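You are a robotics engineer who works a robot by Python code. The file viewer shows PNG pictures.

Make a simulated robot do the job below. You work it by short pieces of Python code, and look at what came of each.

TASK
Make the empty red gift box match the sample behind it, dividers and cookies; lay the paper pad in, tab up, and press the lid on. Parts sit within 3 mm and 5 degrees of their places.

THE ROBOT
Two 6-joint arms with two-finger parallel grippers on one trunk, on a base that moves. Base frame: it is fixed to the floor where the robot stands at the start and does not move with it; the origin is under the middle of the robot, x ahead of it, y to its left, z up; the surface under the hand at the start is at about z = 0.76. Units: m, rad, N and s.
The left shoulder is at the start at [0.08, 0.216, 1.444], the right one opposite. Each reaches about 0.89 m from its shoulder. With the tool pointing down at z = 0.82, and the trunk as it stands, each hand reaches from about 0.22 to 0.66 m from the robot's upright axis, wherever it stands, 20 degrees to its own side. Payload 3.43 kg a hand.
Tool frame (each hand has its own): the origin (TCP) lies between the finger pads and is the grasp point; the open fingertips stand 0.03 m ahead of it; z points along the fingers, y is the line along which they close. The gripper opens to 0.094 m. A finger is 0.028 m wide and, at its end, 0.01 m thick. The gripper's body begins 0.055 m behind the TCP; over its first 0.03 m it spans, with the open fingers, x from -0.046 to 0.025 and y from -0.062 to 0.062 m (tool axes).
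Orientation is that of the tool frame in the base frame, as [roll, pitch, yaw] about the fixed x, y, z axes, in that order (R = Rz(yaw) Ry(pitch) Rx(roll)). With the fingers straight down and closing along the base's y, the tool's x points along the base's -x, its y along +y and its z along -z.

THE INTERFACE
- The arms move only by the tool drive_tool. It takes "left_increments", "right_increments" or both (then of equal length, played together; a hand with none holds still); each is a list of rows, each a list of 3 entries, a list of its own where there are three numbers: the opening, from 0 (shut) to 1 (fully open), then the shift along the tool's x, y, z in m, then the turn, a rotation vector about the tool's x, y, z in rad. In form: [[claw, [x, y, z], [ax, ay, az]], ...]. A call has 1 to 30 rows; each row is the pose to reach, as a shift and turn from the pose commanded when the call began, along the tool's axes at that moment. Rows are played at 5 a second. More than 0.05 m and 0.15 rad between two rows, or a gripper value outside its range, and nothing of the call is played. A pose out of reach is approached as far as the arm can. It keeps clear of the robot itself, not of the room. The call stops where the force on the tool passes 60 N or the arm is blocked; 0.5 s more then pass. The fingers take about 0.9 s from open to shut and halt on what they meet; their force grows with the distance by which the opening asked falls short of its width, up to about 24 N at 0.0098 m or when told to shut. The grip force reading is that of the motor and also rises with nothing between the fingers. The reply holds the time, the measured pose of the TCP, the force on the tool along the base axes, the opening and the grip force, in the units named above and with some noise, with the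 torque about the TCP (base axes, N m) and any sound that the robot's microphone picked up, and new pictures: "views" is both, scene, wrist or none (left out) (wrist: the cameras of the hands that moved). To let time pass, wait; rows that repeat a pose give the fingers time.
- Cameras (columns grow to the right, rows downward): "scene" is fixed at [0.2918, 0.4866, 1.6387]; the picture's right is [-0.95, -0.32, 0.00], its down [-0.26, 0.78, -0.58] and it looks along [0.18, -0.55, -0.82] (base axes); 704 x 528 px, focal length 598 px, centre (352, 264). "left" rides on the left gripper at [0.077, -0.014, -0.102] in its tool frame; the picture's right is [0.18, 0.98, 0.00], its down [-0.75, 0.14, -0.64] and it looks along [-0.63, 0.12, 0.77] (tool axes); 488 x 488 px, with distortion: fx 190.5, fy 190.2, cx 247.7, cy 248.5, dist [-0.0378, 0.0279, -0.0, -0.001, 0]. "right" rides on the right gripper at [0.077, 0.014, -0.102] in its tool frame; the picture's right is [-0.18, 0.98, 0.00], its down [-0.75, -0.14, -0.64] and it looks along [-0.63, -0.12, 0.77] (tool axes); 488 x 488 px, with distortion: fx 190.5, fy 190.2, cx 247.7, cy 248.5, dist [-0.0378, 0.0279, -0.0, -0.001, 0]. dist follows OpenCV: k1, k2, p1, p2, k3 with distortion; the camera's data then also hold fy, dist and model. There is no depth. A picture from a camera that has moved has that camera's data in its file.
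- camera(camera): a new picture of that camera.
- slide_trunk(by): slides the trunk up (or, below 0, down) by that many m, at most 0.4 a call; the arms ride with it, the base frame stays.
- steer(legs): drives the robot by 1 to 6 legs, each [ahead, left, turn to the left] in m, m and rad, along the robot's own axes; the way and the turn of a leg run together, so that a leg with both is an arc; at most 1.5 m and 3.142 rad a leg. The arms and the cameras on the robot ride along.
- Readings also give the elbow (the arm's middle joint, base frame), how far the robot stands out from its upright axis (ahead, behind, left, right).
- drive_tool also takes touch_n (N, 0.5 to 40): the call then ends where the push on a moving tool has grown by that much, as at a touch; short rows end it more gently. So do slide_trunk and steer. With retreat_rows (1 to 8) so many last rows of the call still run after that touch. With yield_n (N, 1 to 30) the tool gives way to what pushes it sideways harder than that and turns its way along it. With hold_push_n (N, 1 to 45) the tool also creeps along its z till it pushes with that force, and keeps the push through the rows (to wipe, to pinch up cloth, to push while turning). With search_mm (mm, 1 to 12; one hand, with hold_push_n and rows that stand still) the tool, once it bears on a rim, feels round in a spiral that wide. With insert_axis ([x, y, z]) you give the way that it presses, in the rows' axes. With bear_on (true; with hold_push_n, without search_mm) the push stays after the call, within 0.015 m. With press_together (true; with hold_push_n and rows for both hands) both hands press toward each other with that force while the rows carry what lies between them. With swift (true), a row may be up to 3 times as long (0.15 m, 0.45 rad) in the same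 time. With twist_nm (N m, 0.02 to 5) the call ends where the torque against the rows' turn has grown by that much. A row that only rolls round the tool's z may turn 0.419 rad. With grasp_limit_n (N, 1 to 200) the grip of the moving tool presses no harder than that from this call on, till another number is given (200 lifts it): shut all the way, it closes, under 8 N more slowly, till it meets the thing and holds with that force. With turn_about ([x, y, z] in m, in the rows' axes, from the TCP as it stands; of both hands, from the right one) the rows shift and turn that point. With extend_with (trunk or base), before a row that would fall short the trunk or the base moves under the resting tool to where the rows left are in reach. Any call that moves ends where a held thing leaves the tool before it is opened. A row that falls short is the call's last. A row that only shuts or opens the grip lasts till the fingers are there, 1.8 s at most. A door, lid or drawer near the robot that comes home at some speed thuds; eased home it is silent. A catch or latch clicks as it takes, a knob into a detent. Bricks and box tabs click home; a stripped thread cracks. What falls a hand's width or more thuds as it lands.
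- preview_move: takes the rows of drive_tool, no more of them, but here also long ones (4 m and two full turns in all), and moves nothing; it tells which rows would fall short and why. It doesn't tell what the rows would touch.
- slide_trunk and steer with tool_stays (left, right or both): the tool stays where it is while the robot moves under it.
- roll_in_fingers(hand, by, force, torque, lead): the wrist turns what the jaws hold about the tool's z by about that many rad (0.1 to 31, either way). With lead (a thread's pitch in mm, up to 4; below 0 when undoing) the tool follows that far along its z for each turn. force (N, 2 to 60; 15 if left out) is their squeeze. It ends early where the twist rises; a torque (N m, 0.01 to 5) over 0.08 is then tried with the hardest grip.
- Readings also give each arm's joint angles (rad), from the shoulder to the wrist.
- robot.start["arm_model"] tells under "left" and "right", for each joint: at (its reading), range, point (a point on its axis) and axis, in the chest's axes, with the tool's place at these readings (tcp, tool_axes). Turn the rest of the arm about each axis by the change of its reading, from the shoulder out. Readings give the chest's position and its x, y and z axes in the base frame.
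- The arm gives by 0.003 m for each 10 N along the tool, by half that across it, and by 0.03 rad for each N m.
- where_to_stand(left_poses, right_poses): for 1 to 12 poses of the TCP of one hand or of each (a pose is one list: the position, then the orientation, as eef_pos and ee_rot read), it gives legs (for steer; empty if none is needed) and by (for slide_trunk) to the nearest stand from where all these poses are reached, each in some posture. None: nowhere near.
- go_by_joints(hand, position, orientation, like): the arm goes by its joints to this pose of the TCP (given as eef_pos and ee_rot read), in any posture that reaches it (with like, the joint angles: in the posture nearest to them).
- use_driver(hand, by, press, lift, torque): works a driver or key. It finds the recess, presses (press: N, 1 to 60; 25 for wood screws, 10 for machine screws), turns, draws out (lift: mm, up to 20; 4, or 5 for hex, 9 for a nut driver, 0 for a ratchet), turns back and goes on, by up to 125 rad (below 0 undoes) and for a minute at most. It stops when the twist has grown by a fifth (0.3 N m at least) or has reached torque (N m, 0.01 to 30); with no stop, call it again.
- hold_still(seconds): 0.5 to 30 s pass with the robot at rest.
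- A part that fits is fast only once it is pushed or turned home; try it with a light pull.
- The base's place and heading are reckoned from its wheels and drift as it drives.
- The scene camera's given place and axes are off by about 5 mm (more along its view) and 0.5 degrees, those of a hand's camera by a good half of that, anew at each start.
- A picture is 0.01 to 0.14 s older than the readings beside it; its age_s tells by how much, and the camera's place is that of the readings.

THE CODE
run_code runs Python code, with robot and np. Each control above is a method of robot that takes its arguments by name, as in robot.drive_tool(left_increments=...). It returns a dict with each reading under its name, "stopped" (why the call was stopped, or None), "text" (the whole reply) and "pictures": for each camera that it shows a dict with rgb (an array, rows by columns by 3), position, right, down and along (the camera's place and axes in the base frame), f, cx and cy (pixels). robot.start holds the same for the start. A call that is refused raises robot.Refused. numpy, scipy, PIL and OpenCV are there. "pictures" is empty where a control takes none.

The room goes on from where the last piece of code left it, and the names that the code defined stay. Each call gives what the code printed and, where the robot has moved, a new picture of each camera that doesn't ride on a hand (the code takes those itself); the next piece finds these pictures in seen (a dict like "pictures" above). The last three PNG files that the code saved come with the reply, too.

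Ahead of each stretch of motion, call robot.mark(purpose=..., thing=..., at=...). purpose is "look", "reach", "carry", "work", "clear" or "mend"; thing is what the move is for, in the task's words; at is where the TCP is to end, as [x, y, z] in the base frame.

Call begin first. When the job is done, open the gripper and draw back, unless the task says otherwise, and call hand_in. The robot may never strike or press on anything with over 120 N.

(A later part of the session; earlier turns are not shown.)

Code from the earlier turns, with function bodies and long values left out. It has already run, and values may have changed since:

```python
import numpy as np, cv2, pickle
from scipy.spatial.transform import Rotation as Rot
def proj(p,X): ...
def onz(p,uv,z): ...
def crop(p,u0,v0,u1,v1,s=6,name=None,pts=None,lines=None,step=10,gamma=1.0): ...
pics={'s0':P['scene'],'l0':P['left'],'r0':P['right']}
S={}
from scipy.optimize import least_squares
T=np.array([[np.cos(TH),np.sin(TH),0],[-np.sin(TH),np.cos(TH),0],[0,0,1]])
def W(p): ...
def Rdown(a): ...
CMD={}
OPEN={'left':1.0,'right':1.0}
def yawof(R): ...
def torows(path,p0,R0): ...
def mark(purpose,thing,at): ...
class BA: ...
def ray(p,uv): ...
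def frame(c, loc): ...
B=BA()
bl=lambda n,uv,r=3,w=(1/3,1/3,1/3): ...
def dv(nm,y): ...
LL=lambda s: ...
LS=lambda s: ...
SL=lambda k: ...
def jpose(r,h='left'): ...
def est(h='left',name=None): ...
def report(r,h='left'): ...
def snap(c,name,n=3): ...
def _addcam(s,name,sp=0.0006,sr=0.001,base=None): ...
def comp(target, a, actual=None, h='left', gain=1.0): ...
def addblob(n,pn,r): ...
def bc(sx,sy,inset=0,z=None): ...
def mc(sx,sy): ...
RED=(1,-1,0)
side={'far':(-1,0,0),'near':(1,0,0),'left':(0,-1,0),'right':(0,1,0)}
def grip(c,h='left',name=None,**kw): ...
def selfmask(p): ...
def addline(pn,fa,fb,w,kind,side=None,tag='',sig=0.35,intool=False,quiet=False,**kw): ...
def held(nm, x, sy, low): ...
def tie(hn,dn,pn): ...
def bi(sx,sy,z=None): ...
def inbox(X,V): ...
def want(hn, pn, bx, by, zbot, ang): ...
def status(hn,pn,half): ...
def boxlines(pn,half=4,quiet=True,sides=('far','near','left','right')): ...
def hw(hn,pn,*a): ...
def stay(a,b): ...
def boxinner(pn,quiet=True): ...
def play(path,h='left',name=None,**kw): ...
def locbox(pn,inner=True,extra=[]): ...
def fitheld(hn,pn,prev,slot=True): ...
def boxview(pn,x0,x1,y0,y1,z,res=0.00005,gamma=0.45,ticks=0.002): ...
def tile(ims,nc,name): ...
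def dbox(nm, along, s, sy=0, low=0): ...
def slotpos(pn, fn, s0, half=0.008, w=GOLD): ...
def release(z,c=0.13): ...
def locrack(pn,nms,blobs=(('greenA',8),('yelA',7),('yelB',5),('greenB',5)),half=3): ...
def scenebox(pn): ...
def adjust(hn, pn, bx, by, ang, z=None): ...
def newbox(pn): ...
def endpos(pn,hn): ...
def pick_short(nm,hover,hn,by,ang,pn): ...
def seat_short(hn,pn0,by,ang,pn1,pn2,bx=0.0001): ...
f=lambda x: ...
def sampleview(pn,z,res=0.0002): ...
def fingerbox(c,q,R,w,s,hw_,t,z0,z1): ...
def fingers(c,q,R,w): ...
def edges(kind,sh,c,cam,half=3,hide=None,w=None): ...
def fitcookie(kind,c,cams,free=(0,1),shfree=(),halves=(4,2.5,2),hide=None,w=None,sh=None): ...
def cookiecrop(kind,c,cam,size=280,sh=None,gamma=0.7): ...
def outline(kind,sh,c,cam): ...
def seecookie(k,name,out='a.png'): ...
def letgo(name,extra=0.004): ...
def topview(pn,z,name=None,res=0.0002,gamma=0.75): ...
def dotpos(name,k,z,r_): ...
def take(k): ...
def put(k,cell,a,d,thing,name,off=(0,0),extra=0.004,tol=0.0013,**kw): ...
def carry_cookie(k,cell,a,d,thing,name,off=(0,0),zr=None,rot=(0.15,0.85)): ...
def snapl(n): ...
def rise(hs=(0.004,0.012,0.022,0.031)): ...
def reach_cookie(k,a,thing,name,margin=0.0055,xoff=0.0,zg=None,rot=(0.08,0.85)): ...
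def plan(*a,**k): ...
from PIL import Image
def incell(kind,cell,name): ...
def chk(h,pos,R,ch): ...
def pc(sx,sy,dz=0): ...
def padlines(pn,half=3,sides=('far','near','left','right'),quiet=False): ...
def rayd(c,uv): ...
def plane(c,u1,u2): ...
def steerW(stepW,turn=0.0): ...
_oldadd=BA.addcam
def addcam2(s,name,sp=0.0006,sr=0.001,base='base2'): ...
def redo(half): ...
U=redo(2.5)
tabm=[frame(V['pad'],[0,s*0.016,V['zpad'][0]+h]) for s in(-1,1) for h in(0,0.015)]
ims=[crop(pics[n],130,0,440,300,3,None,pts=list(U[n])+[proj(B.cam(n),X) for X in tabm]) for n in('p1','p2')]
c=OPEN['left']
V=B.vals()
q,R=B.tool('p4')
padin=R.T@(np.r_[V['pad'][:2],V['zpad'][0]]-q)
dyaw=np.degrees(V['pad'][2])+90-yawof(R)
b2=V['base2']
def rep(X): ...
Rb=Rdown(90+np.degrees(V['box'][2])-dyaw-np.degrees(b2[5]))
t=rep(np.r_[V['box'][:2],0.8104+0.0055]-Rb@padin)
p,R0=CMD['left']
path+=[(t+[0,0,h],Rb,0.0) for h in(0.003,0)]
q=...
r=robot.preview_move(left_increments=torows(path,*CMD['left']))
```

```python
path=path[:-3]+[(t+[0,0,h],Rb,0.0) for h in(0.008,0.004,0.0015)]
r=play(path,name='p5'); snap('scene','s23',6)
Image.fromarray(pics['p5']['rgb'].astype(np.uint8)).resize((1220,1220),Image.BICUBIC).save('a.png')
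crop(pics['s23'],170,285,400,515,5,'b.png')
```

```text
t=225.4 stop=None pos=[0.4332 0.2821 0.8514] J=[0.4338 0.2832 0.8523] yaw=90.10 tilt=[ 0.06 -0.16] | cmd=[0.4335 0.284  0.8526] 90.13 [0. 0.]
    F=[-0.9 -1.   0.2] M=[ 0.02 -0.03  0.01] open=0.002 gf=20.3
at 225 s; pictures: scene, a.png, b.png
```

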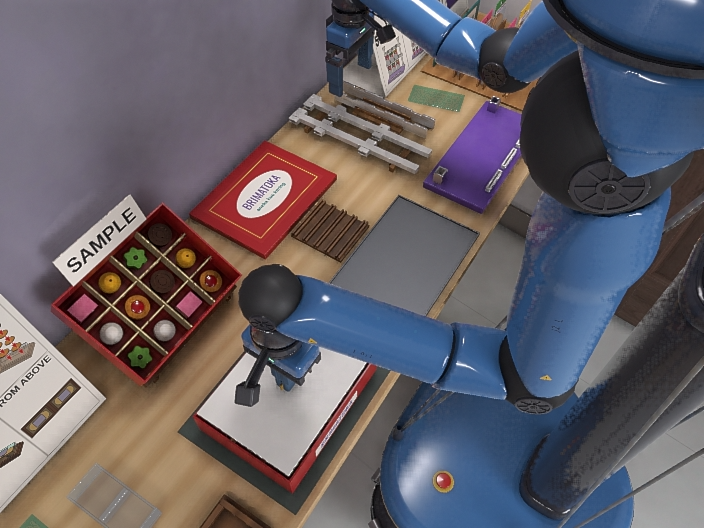

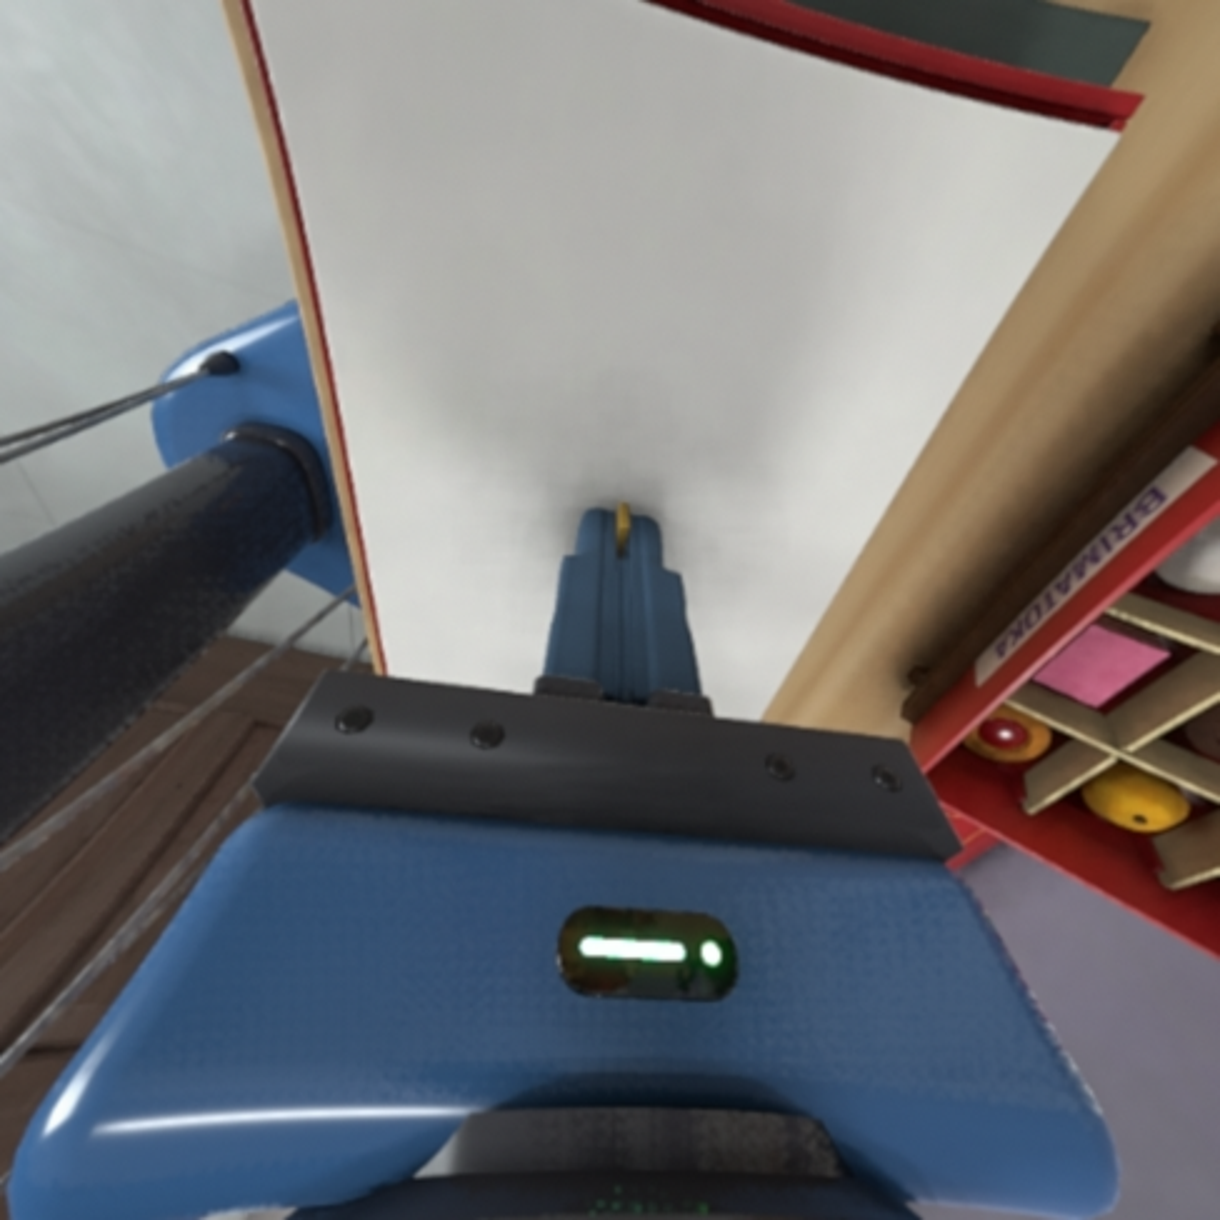

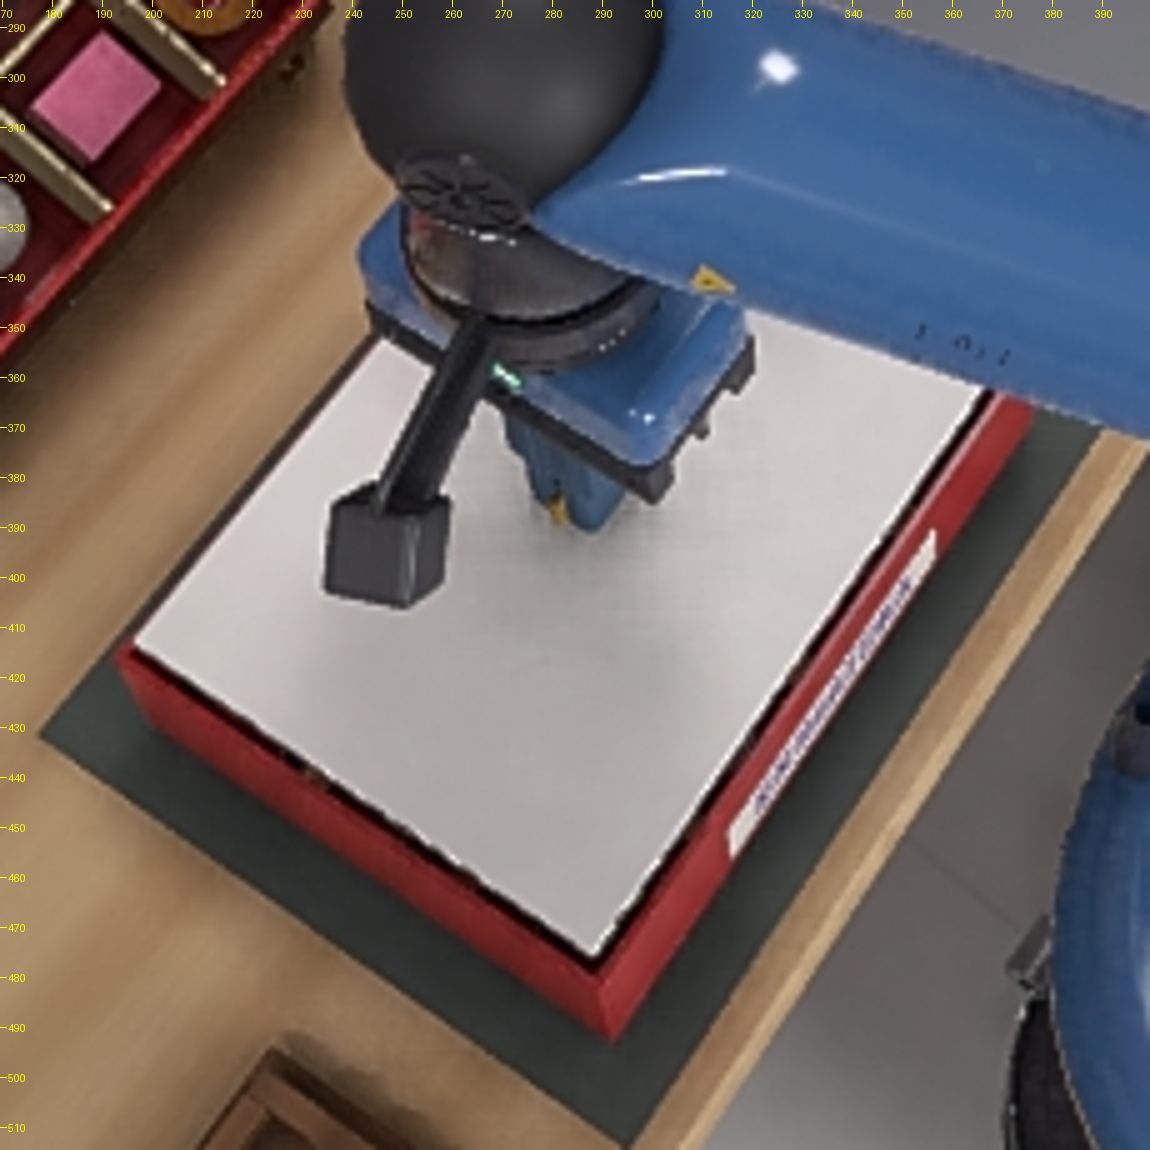

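```python
B.add('pad2',[0.433,0.284,0.0,0.8165,0,0],[0.005,0.005,0.01,0.001,0.008,0.008])
def pc2(sx,sy,nm='pad2'):
    def f(V):
        P=V[nm]; x,y=sx*V['pdim'][0],sy*V['pdim'][1]
        return frame(P[:3],[x,y,P[3]+P[4]*x+P[5]*y])
    return f
E4={'far':((1,1),(1,-1)),'near':((-1,1),(-1,-1)),'left':((1,1),(-1,1)),'right':((1,-1),(-1,-1))}
def padlines2(pn,half,rng,nm='pad2'):
    return [addline(pn,pc2(*E4[s][0],nm),pc2(*E4[s][1],nm),(0,0.3,0.7),'dn' if False else 'edge',tag='pad'+s,half=half,n=30,t0=a,t1=b) for s,(a,b) in rng.items()]
B.addcam('p5'); B.addcam('s23')
def fit2(half):
    B.obs=[]
    U1=padlines2('p5',half+1,dict(far=(0.02,0.9),near=(0.02,0.9),left=(0.02,0.9)))
    U2=padlines2('s23',half,dict(far=(0.03,0.38),near=(0.03,0.85),left=(0.03,0.97)))
    U1.append(addline('p5',bc(1,1),bc(-1,1),RED,'up',side['left'],'rimleft',half=half+1,n=30,t0=0.02,t1=0.9))
    U1.append(addline('p5',bc(-1,1),bc(-1,-1),RED,'up',side['near'],'rimnear',half=half,n=30,t0=0.02,t1=0.9))
    B.solve(['pad2','d_p5','base2']); return U1,U2
fit2(3); U1,U2=fit2(2); B.show('pad2','d_p5','base2','box')
V=B.vals(); print('pad in box',inbox(np.r_[V['pad2'][:2],0],V)*1000,np.degrees(V['pad2'][2]-V['box'][2]))
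q,R=B.tool('p5'); print(q, R.T@(np.r_[V['pad2'][:2],V['pad2'][3]]-q))
cam=B.cam('p5')
ex=[proj(cam,f(V)) for f in(bc(1,1),bi(1,1))]
a=crop(pics['p5'],250,0,488,120,5,None,pts=list(np.vstack(U1))+ex); b=crop(pics['p5'],80,0,180,280,4,None,pts=list(np.vstack(U1)))
a.save('a.png'); b.save('b.png')
```

```text
p5 padfar 27 -0.34 0.19
p5 padnear 26 -0.03 0.23
s23 padfar 30 -0.50 0.03
s23 padnear 30 -0.54 0.12
s23 padleft 30 -0.31 0.16
p5 rimleft 12 -3.27 0.09
p5 rimnear 22 0.89 0.39
p5 padfar 27 0.01 0.03
p5 padnear 25 0.00 0.09
p5 padleft 16 -2.39 0.23
s23 padfar 30 0.00 0.03
s23 padnear 30 -0.02 0.10
s23 padleft 30 -0.03 0.18
p5 rimleft 13 -0.05 0.19
p5 rimnear 22 0.11 0.43
pad2 [433.8 283.2   2.6 816.5  -0.5   2.2] +- [0.2 0.1 1.6 0.3 4.1 3. ]
d_p5 [-0.   0.  -0.1  0.1  0.2  0. ] +- [0.6 0.6 0.4 1.  1.  1. ]
base2 [-0.1  0.4 -0.   0.   0.   0.4] +- [0.8 0.9 0.3 0.2 0.2 1.5]
box [432.7 284.7   0.1] +- [0.1 0.1 1.8]
pad in box [ 1.0637 -1.4517  0.    ] 0.1440474149309643
[0.4337 0.2831 0.8519] [0.0003 0.     0.0354]
at 225 s; pictures: a.png, b.png
```

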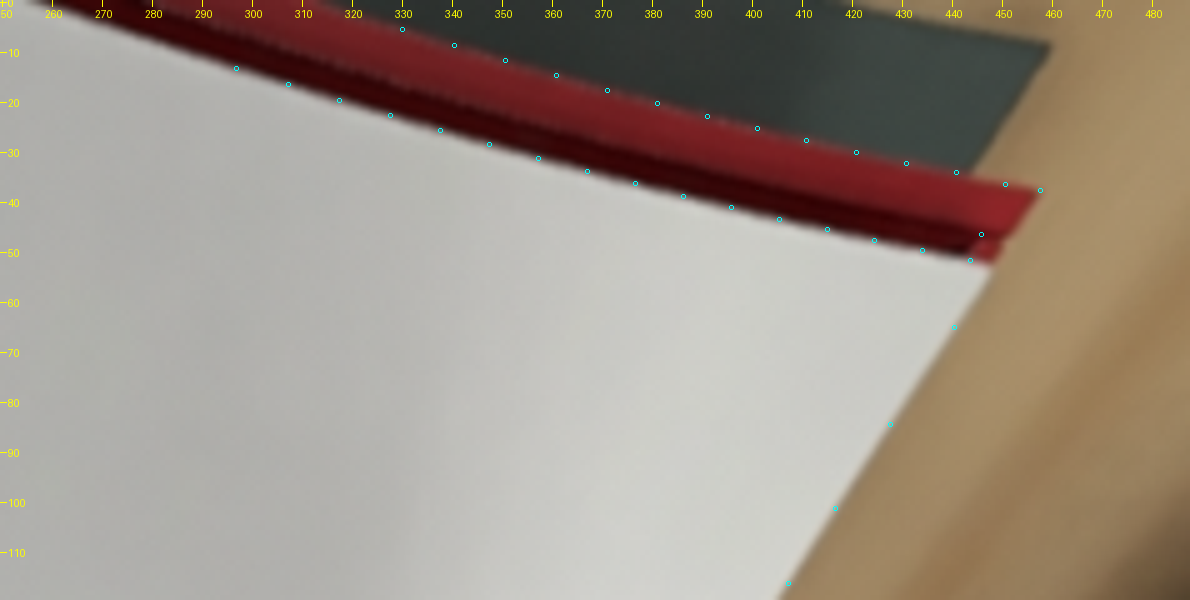

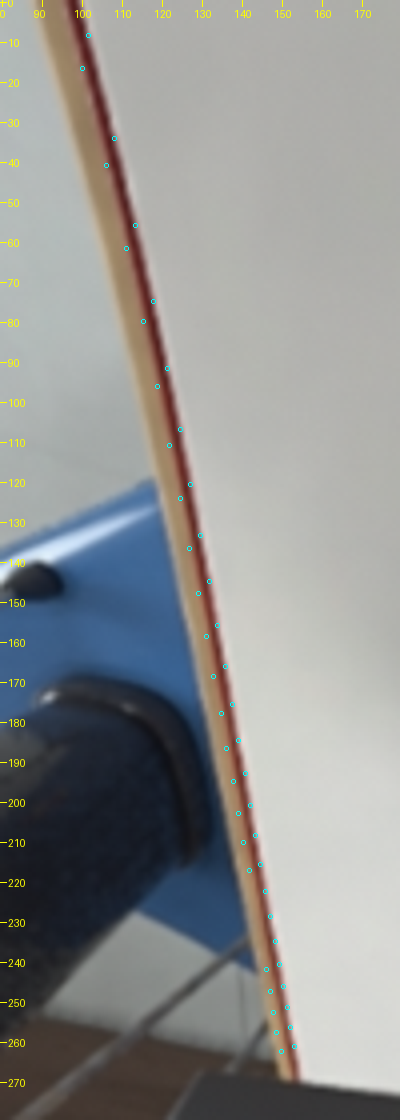

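```python
p,R=CMD['left']; R=Rdown(yawof(R)-0.1); t=p+[-0.0011,0.0016,0]
mark('carry','paper pad',np.r_[t[:2],0.825])
path=[(t+[0,0,h],R,0.0) for h in(-0.0005,-0.002,-0.004,-0.007,-0.010)]
r=play(path,name='p6',touch_n=2.5); snap('scene','s24',6)
a=crop(pics['p6'],60,0,488,300,3,'a.png'); crop(pics['s24'],170,285,400,515,4,'b.png')
```

```text
t=226.9 stop=None pos=[0.4321 0.2833 0.8422] J=[0.4311 0.2848 0.8423] yaw=90.16 tilt=[ 0.07 -0.15] | cmd=[0.4324 0.2856 0.8426] 90.03 [0. 0.]
    F=[-0.3 -1.   0. ] M=[-0.02 -0.   -0.01] open=0.002 gf=20.4
at 227 s; pictures: scene, a.png, b.png
```

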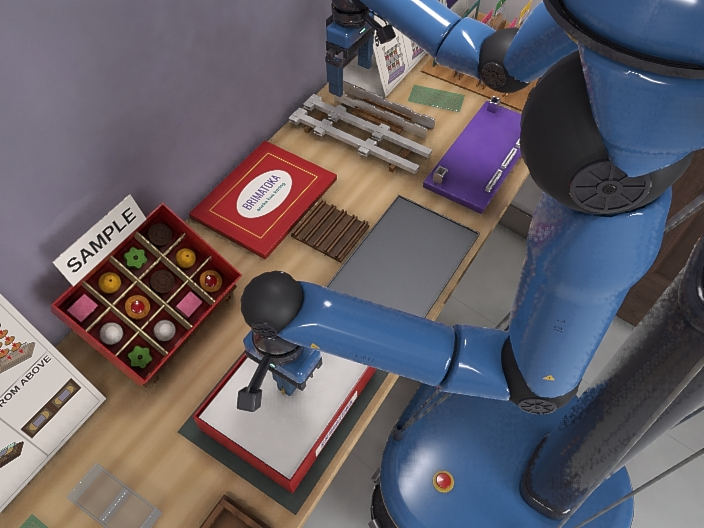

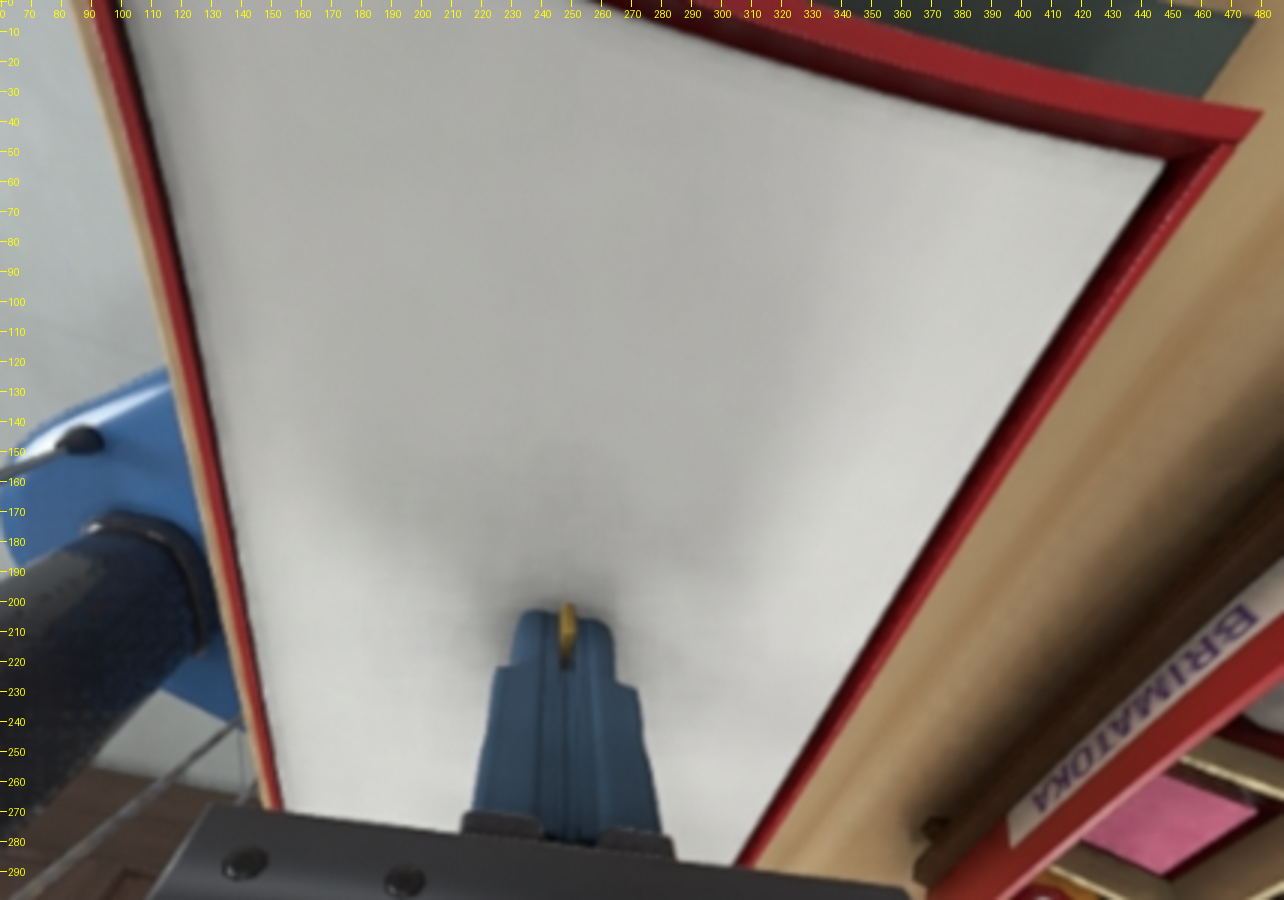

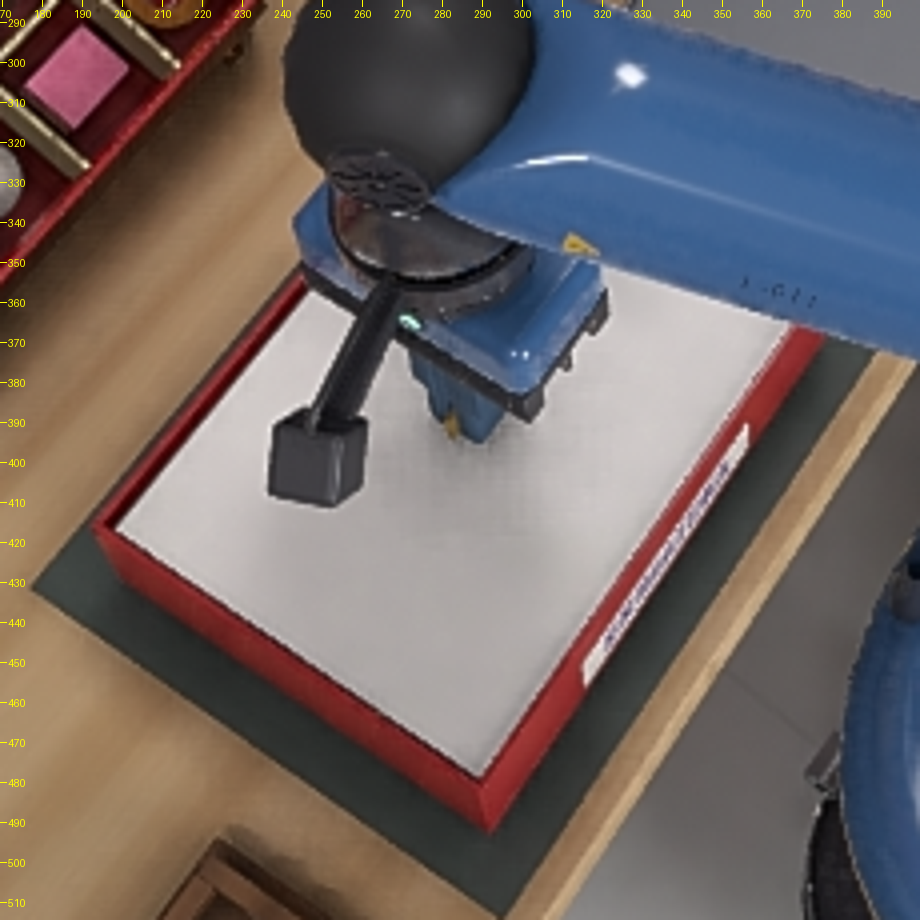

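```python
B.obs=[]; B.addcam('p6'); boxlines('p6',sides=('far','near','left')); boxinner('p6'); B.solve(['d_p6'])
V=B.vals(); q,R6=B.tool('p6'); X=inbox(q+R6@np.array([0.0003,0,0.0354]),V); print('pad in box',X*1000, yawof(R6))
p,R=CMD['left']; e=np.clip(X[:2],-0.001,0.001); t=np.array([p[0]-0.7*e[0],p[1]-0.7*e[1],0])
path=[(t+[0,0,z],R,0.0) for z in(0.8385,0.834,0.830,0.8275,0.826,0.825,0.824,0.823)]
r=play(path,name='p7',touch_n=2.0); snap('scene','s25',6)
B.obs=[]; B.addcam('p7'); boxlines('p7',sides=('far','near','left')); boxinner('p7'); B.solve(['d_p7'])
V=B.vals(); q,R6=B.tool('p7'); X=inbox(q+R6@np.array([0.0003,0,0.0354]),V); print('pad in box',X*1000, yawof(R6))
a=crop(pics['p7'],60,0,488,300,3,'a.png')
```

```text
res p6 rimleft 6 mean -0.85 rms 0.87 
  res p6 innerleft 7 mean 4.39 rms 4.40 
pad in box [ -1.6952   0.1034 806.724 ] 90.23238948771652
t=228.7 stop=stopped in row 7 (left hand): the force on the tool changed by as much as was asked; the commanded pose now lies on the row's line, as far along as the tool got pos=[0.4327 0.2839 0.8258] J=[0.4331 0.2856 0.8265] yaw=90.06 tilt=[ 0.17 -0.11] | cmd=[0.4331 0.2856 0.8261] 90.03 [0. 0.]
    F=[-0.6  0.3  0.4] M=[-0.01 -0.   -0.01] open=0.002 gf=21.2
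    ["stopped in row 7 (left hand): the force on the tool changed by as much as was asked; the commanded pose now lies on the row's line, as far along as the tool got"]
  res p7 floornear 5 mean -3.10 rms 3.12 
pad in box [ -0.3676   0.6198 790.3252] 90.10759794994217
at 229 s; pictures: scene, a.png
```

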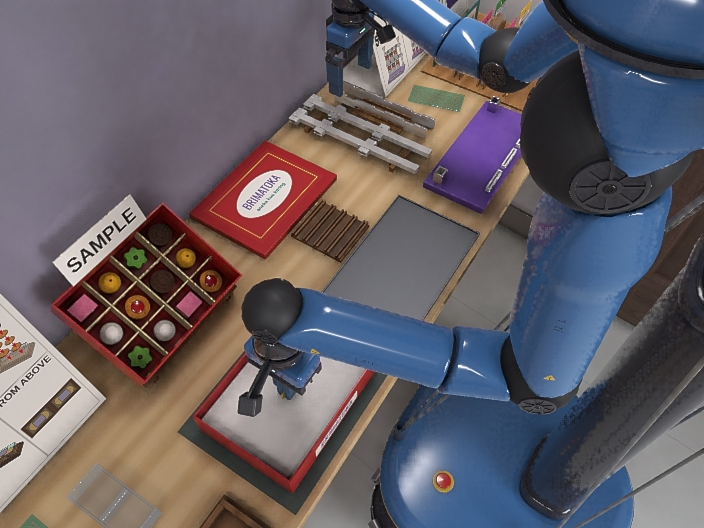

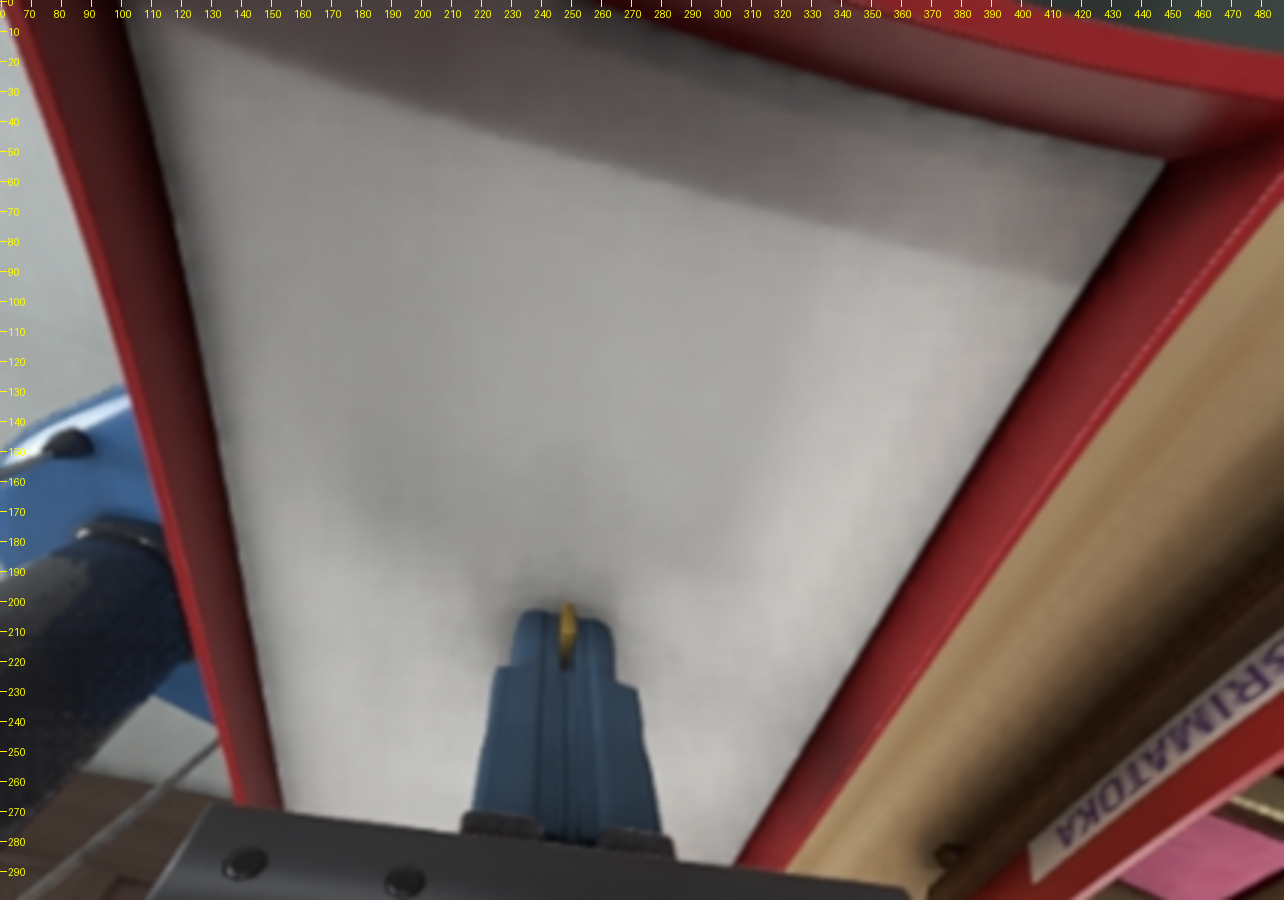

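```python
B.add('lid',[0.716,-0.0238,0.0075],[0.005,0.005,0.02]); B.add('ldim',[0.0905,0.118,0.772],[0.003,0.003,0.001])
def lc(sx,sy,bot=False,nm='lid'): return lambda V:frame(V[nm],[sx*V['ldim'][0],sy*V['ldim'][1],V['zt'][0] if bot else V['ldim'][2]])
B.addcam('s25')
print(side, RED)
def lidside(s): 
    V=B.vals(); return frame(V['lid'],[0,0,0.772])
def lidl(pn,s,bot=False,half=3,t0=0.04,t1=0.96,w=None,kind='edge'):
    return addline(pn,lc(*E4[s][0],bot),lc(*E4[s][1],bot),w or (0.5,-0.8,0.1),kind,tag='lid'+s+('b' if bot else ''),half=half,n=30,t0=t0,t1=t1,sig=0.3)
def fitlid(h):
    B.obs=[]; U={}
    U['s25']=[lidl('s25','far',half=h),lidl('s25','right',half=h),lidl('s25','left',True,half=h),lidl('s25','near',True,half=h,t1=0.3),lidl('s25','near',True,half=h,t0=0.75)]
    U['p1']=[lidl('p1','far',half=2*h),lidl('p1','left',half=2*h)]
    U['p2']=[lidl('p2','far',half=2*h),lidl('p2','left',half=2*h)]
    U['p3']=[lidl('p3','far',half=2*h),lidl('p3','left',half=2*h)]
    for n in('s21','p1','p2','p3'): padlines(n,3 if n!='s21' else 2,quiet=True)
    B.solve(['lid','ldim','pad','pdim','zpad','d_p1','d_p2','d_p3']); return U
B.addcam('p3'); fitlid(3); print(); U=fitlid(1.5); B.show('lid','ldim','pad','pdim','zpad','d_p2','d_p3')
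V=B.vals(); cam=B.cam('s25')
crop(pics['s25'],180,130,350,270,7,'a.png',pts=list(np.vstack(U['s25']))+[proj(cam,lc(a,b,c)(V)) for a in(1,-1) for b in(1,-1) for c in(0,1)])
crop(pics['p2'],130,0,440,300,3.5 if False else 3,'b.png',pts=list(np.vstack(U['p2'])))
```

```text
{'far': (-1, 0, 0), 'near': (1, 0, 0), 'left': (0, -1, 0), 'right': (0, 1, 0)} (1, -1, 0)
s25 lidfar 30 -0.52 0.13
s25 lidright 30 0.41 0.12
s25 lidleftb 27 0.06 0.15
s25 lidnearb 30 -1.82 0.06
s25 lidnearb 30 -1.38 0.05
p1 lidfar 26 -0.97 0.58
p1 lidleft 6 -1.97 0.15
p2 lidfar 25 -2.78 0.79
p2 lidleft 23 2.08 0.48
p3 lidfar 23 -2.37 0.92
p3 lidleft 9 -2.46 0.24

s25 lidfar 30 0.21 0.06
s25 lidright 30 0.01 0.08
s25 lidleftb 30 0.00 0.10
s25 lidnearb 30 0.02 0.05
s25 lidnearb 30 -0.03 0.06
p1 lidfar 26 0.08 0.17
p1 lidleft 7 -0.06 0.05
p2 lidfar 25 -0.07 0.13
p2 lidleft 23 0.01 0.12
p3 lidfar 23 -0.02 0.12
p3 lidleft 10 0.04 0.11
lid [718.9 -23.6   2.7] +- [0.3 0.3 1. ]
ldim [ 90.  117.9 771.1] +- [0.3 0.4 0.6]
pad [702.1 -23.7   8.3] +- [0.3 0.3 0.9]
pdim [ 81.7 109.7] +- [0.2 0.2]
zpad [773.7] +- [0.4]
d_p2 [-1.1 -0.9  0.1 -0.6  0.6 -0.4] +- [0.3 0.2 0.3 0.9 1.  0.8]
d_p3 [-0.4  0.2 -0.1 -0.2  0.3 -0.2] +- [0.3 0.2 0.3 0.9 1.  0.8]
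at 229 s; pictures: a.png, b.png
```

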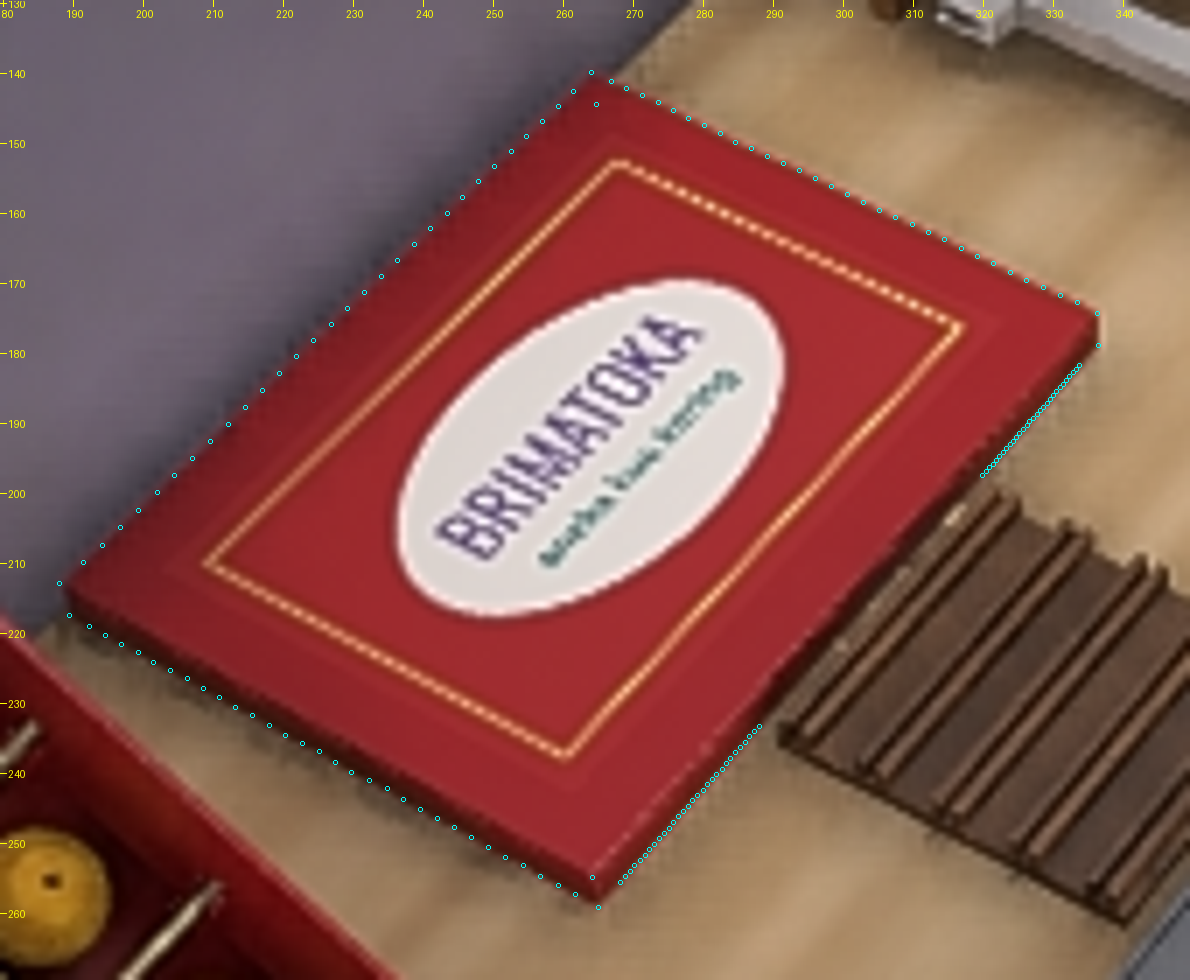

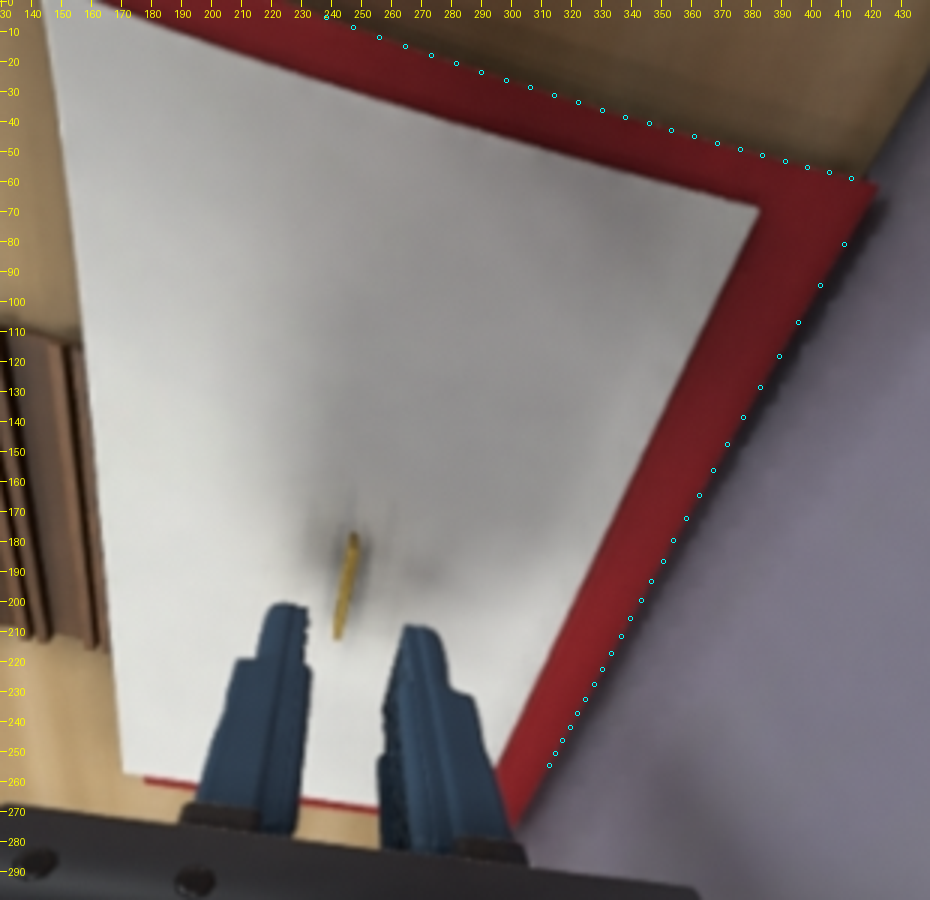

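```python
cam=B.cam('s25'); uv=np.array([(146,385),(241.3,275),(162.5,203),(51,305)],float)
loc=np.array([(-0.0863,0.1142,0),(-0.0863,-0.1142,0),(0.0863,-0.1142,0),(0.0863,0.1142,0)])
f=lambda x:(proj(cam,x[:3]+loc@Rot.from_euler('yz',x[3:5]).as_matrix().T)-uv).ravel()
s=least_squares(f,[0.69,0.284,0.87,-0.52,0]); print(s.x,np.degrees(s.x[3:]),s.fun.round(1))
print(s.x[:3]+loc@Rot.from_euler('yz',s.x[3:5]).as_matrix().T)
crop(pics['s25'],30,180,260,400,4,'a.png',pts=list(uv))
crop(pics['s25'],300,0,440,120,7,'b.png')
chest1=T@np.array(S['chest position']); Rc1=T@np.array(S['chest axes']).T; print(chest1)
print(est('right'), S['right_joint angles'],S['left_joint angles'])
```

```text
[ 0.6797  0.2868  0.8647 -0.5864  0.0115] [-33.5997   0.6599] [-0.5 -0.7  0.5  0.6 -0.3 -0.7  0.3  0.8]
[[0.6065 0.4002 0.8169]
 [0.6091 0.1718 0.8169]
 [0.7529 0.1734 0.9124]
 [0.7502 0.4018 0.9124]]
[ 0.0986 -0.0291  1.3631]
(array([ 0.6976, -0.2958,  0.9053]), array([[-1.    ,  0.0071,  0.0021],
       [ 0.0071,  1.    , -0.0003],
       [-0.0021, -0.0003, -1.    ]])) [0.089, 0.503, 0.0, 1.332, 0.0, -1.833, -0.089] [0.384, -0.23, 0.0, 2.009, 0.003, -1.777, -1.946]
at 229 s; pictures: a.png, b.png
```

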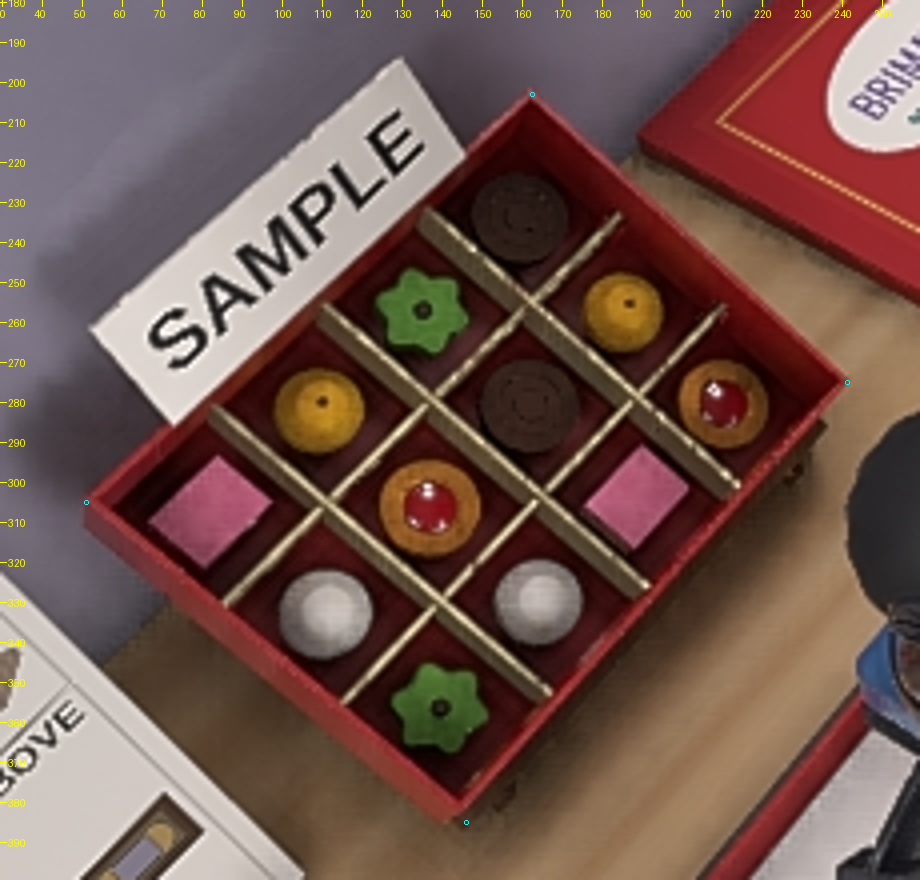

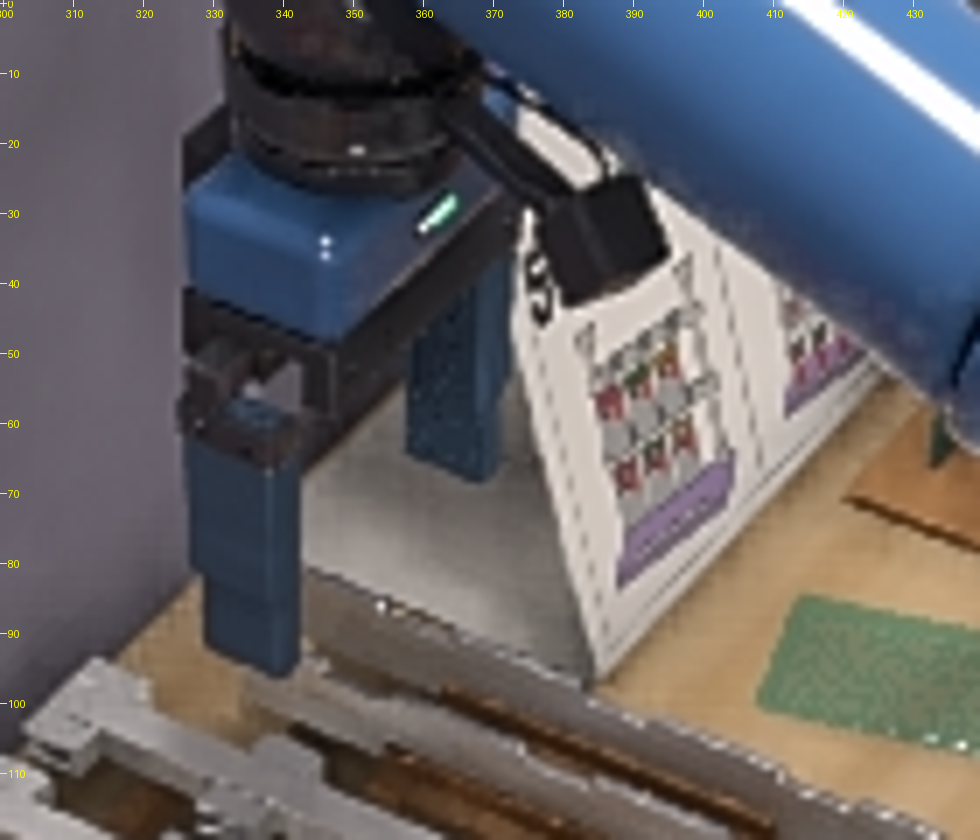

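```python
pr,Rr=est('right'); V=B.vals(); b2=V['base2']; print('base2',b2)
cam=B.cam('s25')
pts=[proj(cam,pr+b2[:3]+Rr@np.array([x,s*(0.047+y),0.032])) for x in(-0.014,0.014) for s in(1,-1) for y in(0,0.0105)]
crop(pics['s25'],315,40,385,105,14,'a.png',pts=pts)
CMD['right']=(np.array([0.6976,-0.2960,0.9045]),Rdown(yawof(Rr))); OPEN['right']=1.0
print(yawof(Rr))
def wp(h,X): return X-b2[:3]
ly=np.degrees(V['lid'][2]); L0=V['lid'].copy(); hy=V['ldim'][1]
ZL=0.7940
tL=frame(L0,[0,hy+0.0105+0.005,ZL])-b2[:3]; RL=Rdown(180+ly)
tR=frame(L0,[0,-hy-0.014-0.005,ZL])-b2[:3]; RR=Rdown(270+ly)
print(tL,tR)
p,R0=CMD['left']; co=0.012/0.094
PL=[(p,R0,co),(p+[0,0,0.004],R0,co),(p+[0,0,0.014],R0,co)]
PL+=plan(PL[-1][0],R0,co,[[p[0],p[1],0.876],[0.58,0.115,0.872],[tL[0],tL[1],0.866],tL+[0,0,0.035]],RL,0.0,rad=0.035,rot=(0.12,0.8),grip=(0.3,0.8))
PL+=[(tL+[0,0,h],RL,0.0) for h in(0.027,0.018,0.009,0.003,0)]
p,R0=CMD['right']
PR=plan(p,R0,1.0,[[tR[0],tR[1]-0.01,0.885],tR+[0,0,0.035]],RR,1.0,rad=0.035,rot=(0.0,0.75),step=0.02)
PR+=[(tR+[0,0,h],RR,1.0) for h in(0.027,0.018,0.009,0.003,0)]
print(len(PL),len(PR))
PR=[(p,R0,1.0)]*(len(PL)-len(PR))+PR
for a,b in zip(PL,PR): print(a[0].round(3),round(yawof(a[1])),round(a[2],2),'|',b[0].round(3),round(yawof(b[1])))
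r=robot.preview_move(left_increments=torows(PL,*CMD['left']),right_increments=torows(PR,*CMD['right'])); print(r['text'])
```

```text
base2 [-0.0001  0.0004 -0.      0.      0.      0.0004]
179.59117609859325
[0.7186 0.1093 0.794 ] [ 0.7193 -0.1609  0.794 ]
31 26
[0.433 0.286 0.826] 90 0.13 | [ 0.698 -0.296  0.904] 180
[0.433 0.286 0.83 ] 90 0.13 | [ 0.698 -0.296  0.904] 180
[0.433 0.286 0.84 ] 90 0.13 | [ 0.698 -0.296  0.904] 180
[0.433 0.286 0.842] 90 0.13 | [ 0.698 -0.296  0.904] 180
[0.433 0.285 0.848] 90 0.13 | [ 0.698 -0.296  0.904] 180
[0.435 0.283 0.858] 90 0.13 | [ 0.698 -0.295  0.904] 180
[0.441 0.277 0.869] 90 0.13 | [ 0.698 -0.292  0.904] 183
[0.452 0.264 0.875] 91 0.13 | [ 0.699 -0.287  0.903] 186
[0.467 0.247 0.875] 98 0.13 | [ 0.7   -0.279  0.902] 191
[0.482 0.229 0.875] 106 0.13 | [ 0.702 -0.27   0.9  ] 198
[0.497 0.211 0.874] 114 0.13 | [ 0.704 -0.259  0.899] 205
[0.513 0.193 0.874] 121 0.11 | [ 0.706 -0.248  0.897] 213
[0.528 0.175 0.873] 129 0.1 | [ 0.708 -0.237  0.895] 221
[0.544 0.157 0.873] 137 0.08 | [ 0.71  -0.226  0.894] 228
[0.559 0.139 0.873] 144 0.07 | [ 0.712 -0.215  0.892] 236
[0.577 0.124 0.872] 152 0.05 | [ 0.714 -0.204  0.89 ] 244
[0.599 0.116 0.871] 160 0.04 | [ 0.715 -0.194  0.887] 251
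[0.622 0.113 0.87 ] 167 0.02 | [ 0.717 -0.184  0.883] 259
[0.646 0.112 0.869] 175 0.01 | [ 0.718 -0.176  0.875] 267
[0.669 0.111 0.868] 180 0.0 | [ 0.719 -0.169  0.866] 270
[0.692 0.11  0.867] 180 0.0 | [ 0.719 -0.166  0.855] 270
[0.708 0.11  0.859] 180 0.0 | [ 0.719 -0.164  0.846] 270
[0.716 0.109 0.847] 180 0.0 | [ 0.719 -0.163  0.838] 270
[0.718 0.109 0.837] 180 0.0 | [ 0.719 -0.162  0.833] 270
[0.719 0.109 0.831] 180 0.0 | [ 0.719 -0.161  0.83 ] 270
[0.719 0.109 0.829] 180 0.0 | [ 0.719 -0.161  0.829] 270
[0.719 0.109 0.821] 180 0.0 | [ 0.719 -0.161  0.821] 270
[0.719 0.109 0.812] 180 0.0 | [ 0.719 -0.161  0.812] 270
[0.719 0.109 0.803] 180 0.0 | [ 0.719 -0.161  0.803] 270
[0.719 0.109 0.797] 180 0.0 | [ 0.719 -0.161  0.797] 270
[0.719 0.109 0.794] 180 0.0 | [ 0.719 -0.161  0.794] 270
Traceback (most recent call last):
  File "code113", line 23, in <module>
    r=robot.preview_move(left_increments=torows(PL,*CMD['left']),right_increments=torows(PR,*CMD['right'])); print(r['text'])
Refused: the rows must be a list of 1 to 30 entries
at 229 s; pictures: a.png
```

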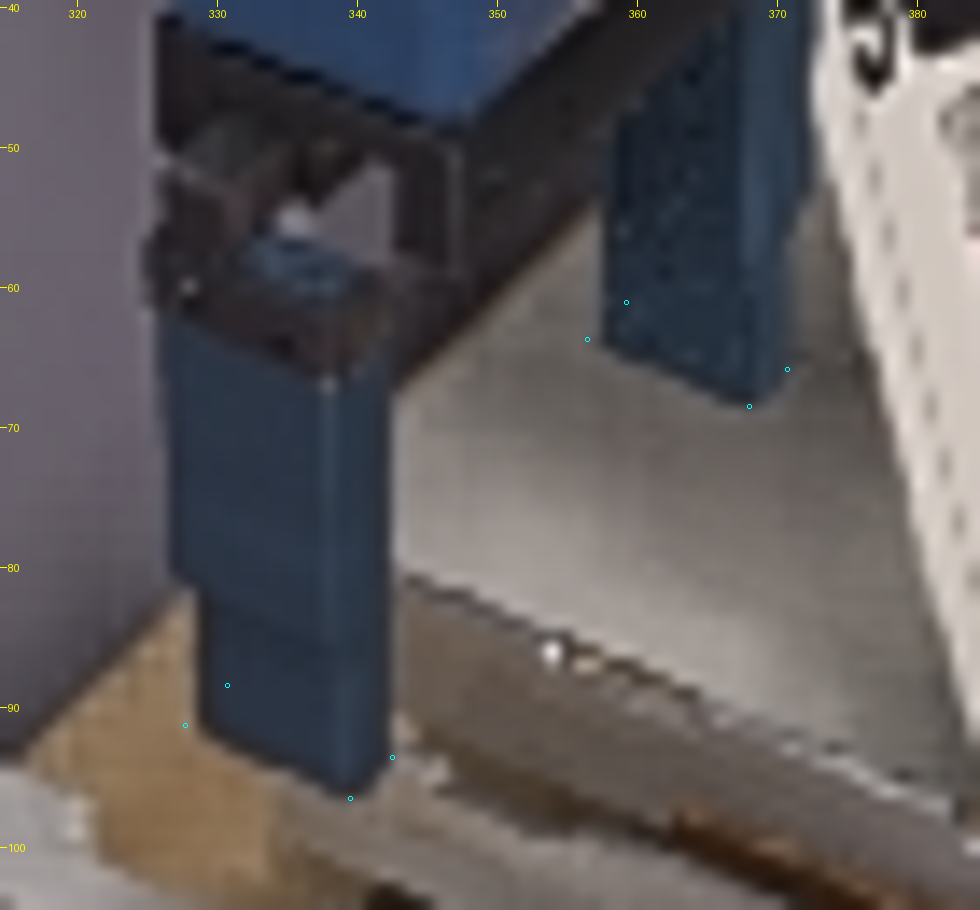

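```python
ci=B.cam('p5',None,True)
for uv,z in(((131,269),-0.055),((362,297),-0.055),((101,312),-0.066),((383,340),-0.066)):
    print(uv,onz(ci,np.array(uv,float),z).round(4))
q,R=B.tool('p5'); cs=B.cam('s23')
for uv in((300,385),(304,382),(310,371.5),(319.5,360),(320,352),(243,351),(241,336)):
    print(uv,[ (R.T@(onz(cs,np.array(uv,float),q[2]+h)-q)).round(3)[:2] for h in(0.055,0.07,0.085)])
crop(pics['s23'],230,310,335,400,10,'a.png')
```

```text
(131, 269) [ 0.0247 -0.0447 -0.055 ]
(362, 297) [ 0.025  0.045 -0.055]
(101, 312) [ 0.0135 -0.0517 -0.066 ]
(383, 340) [ 0.0125  0.057  -0.066 ]
(300, 385) [array([ 0.024, -0.046]), array([ 0.029, -0.051]), array([ 0.033, -0.055])]
(304, 382) [array([ 0.017, -0.048]), array([ 0.022, -0.053]), array([ 0.027, -0.057])]
(310, 371.5) [array([ 0.001, -0.046]), array([ 0.006, -0.051]), array([ 0.011, -0.055])]
(319.5, 360) [array([-0.02 , -0.047]), array([-0.014, -0.052]), array([-0.008, -0.056])]
(320, 352) [array([-0.03 , -0.041]), array([-0.024, -0.046]), array([-0.018, -0.05 ])]
(243, 351) [array([0.025, 0.048]), array([0.03 , 0.041]), array([0.035, 0.035])]
(241, 336) [array([0.009, 0.064]), array([0.014, 0.058]), array([0.019, 0.051])]
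at 229 s; pictures: a.png
```

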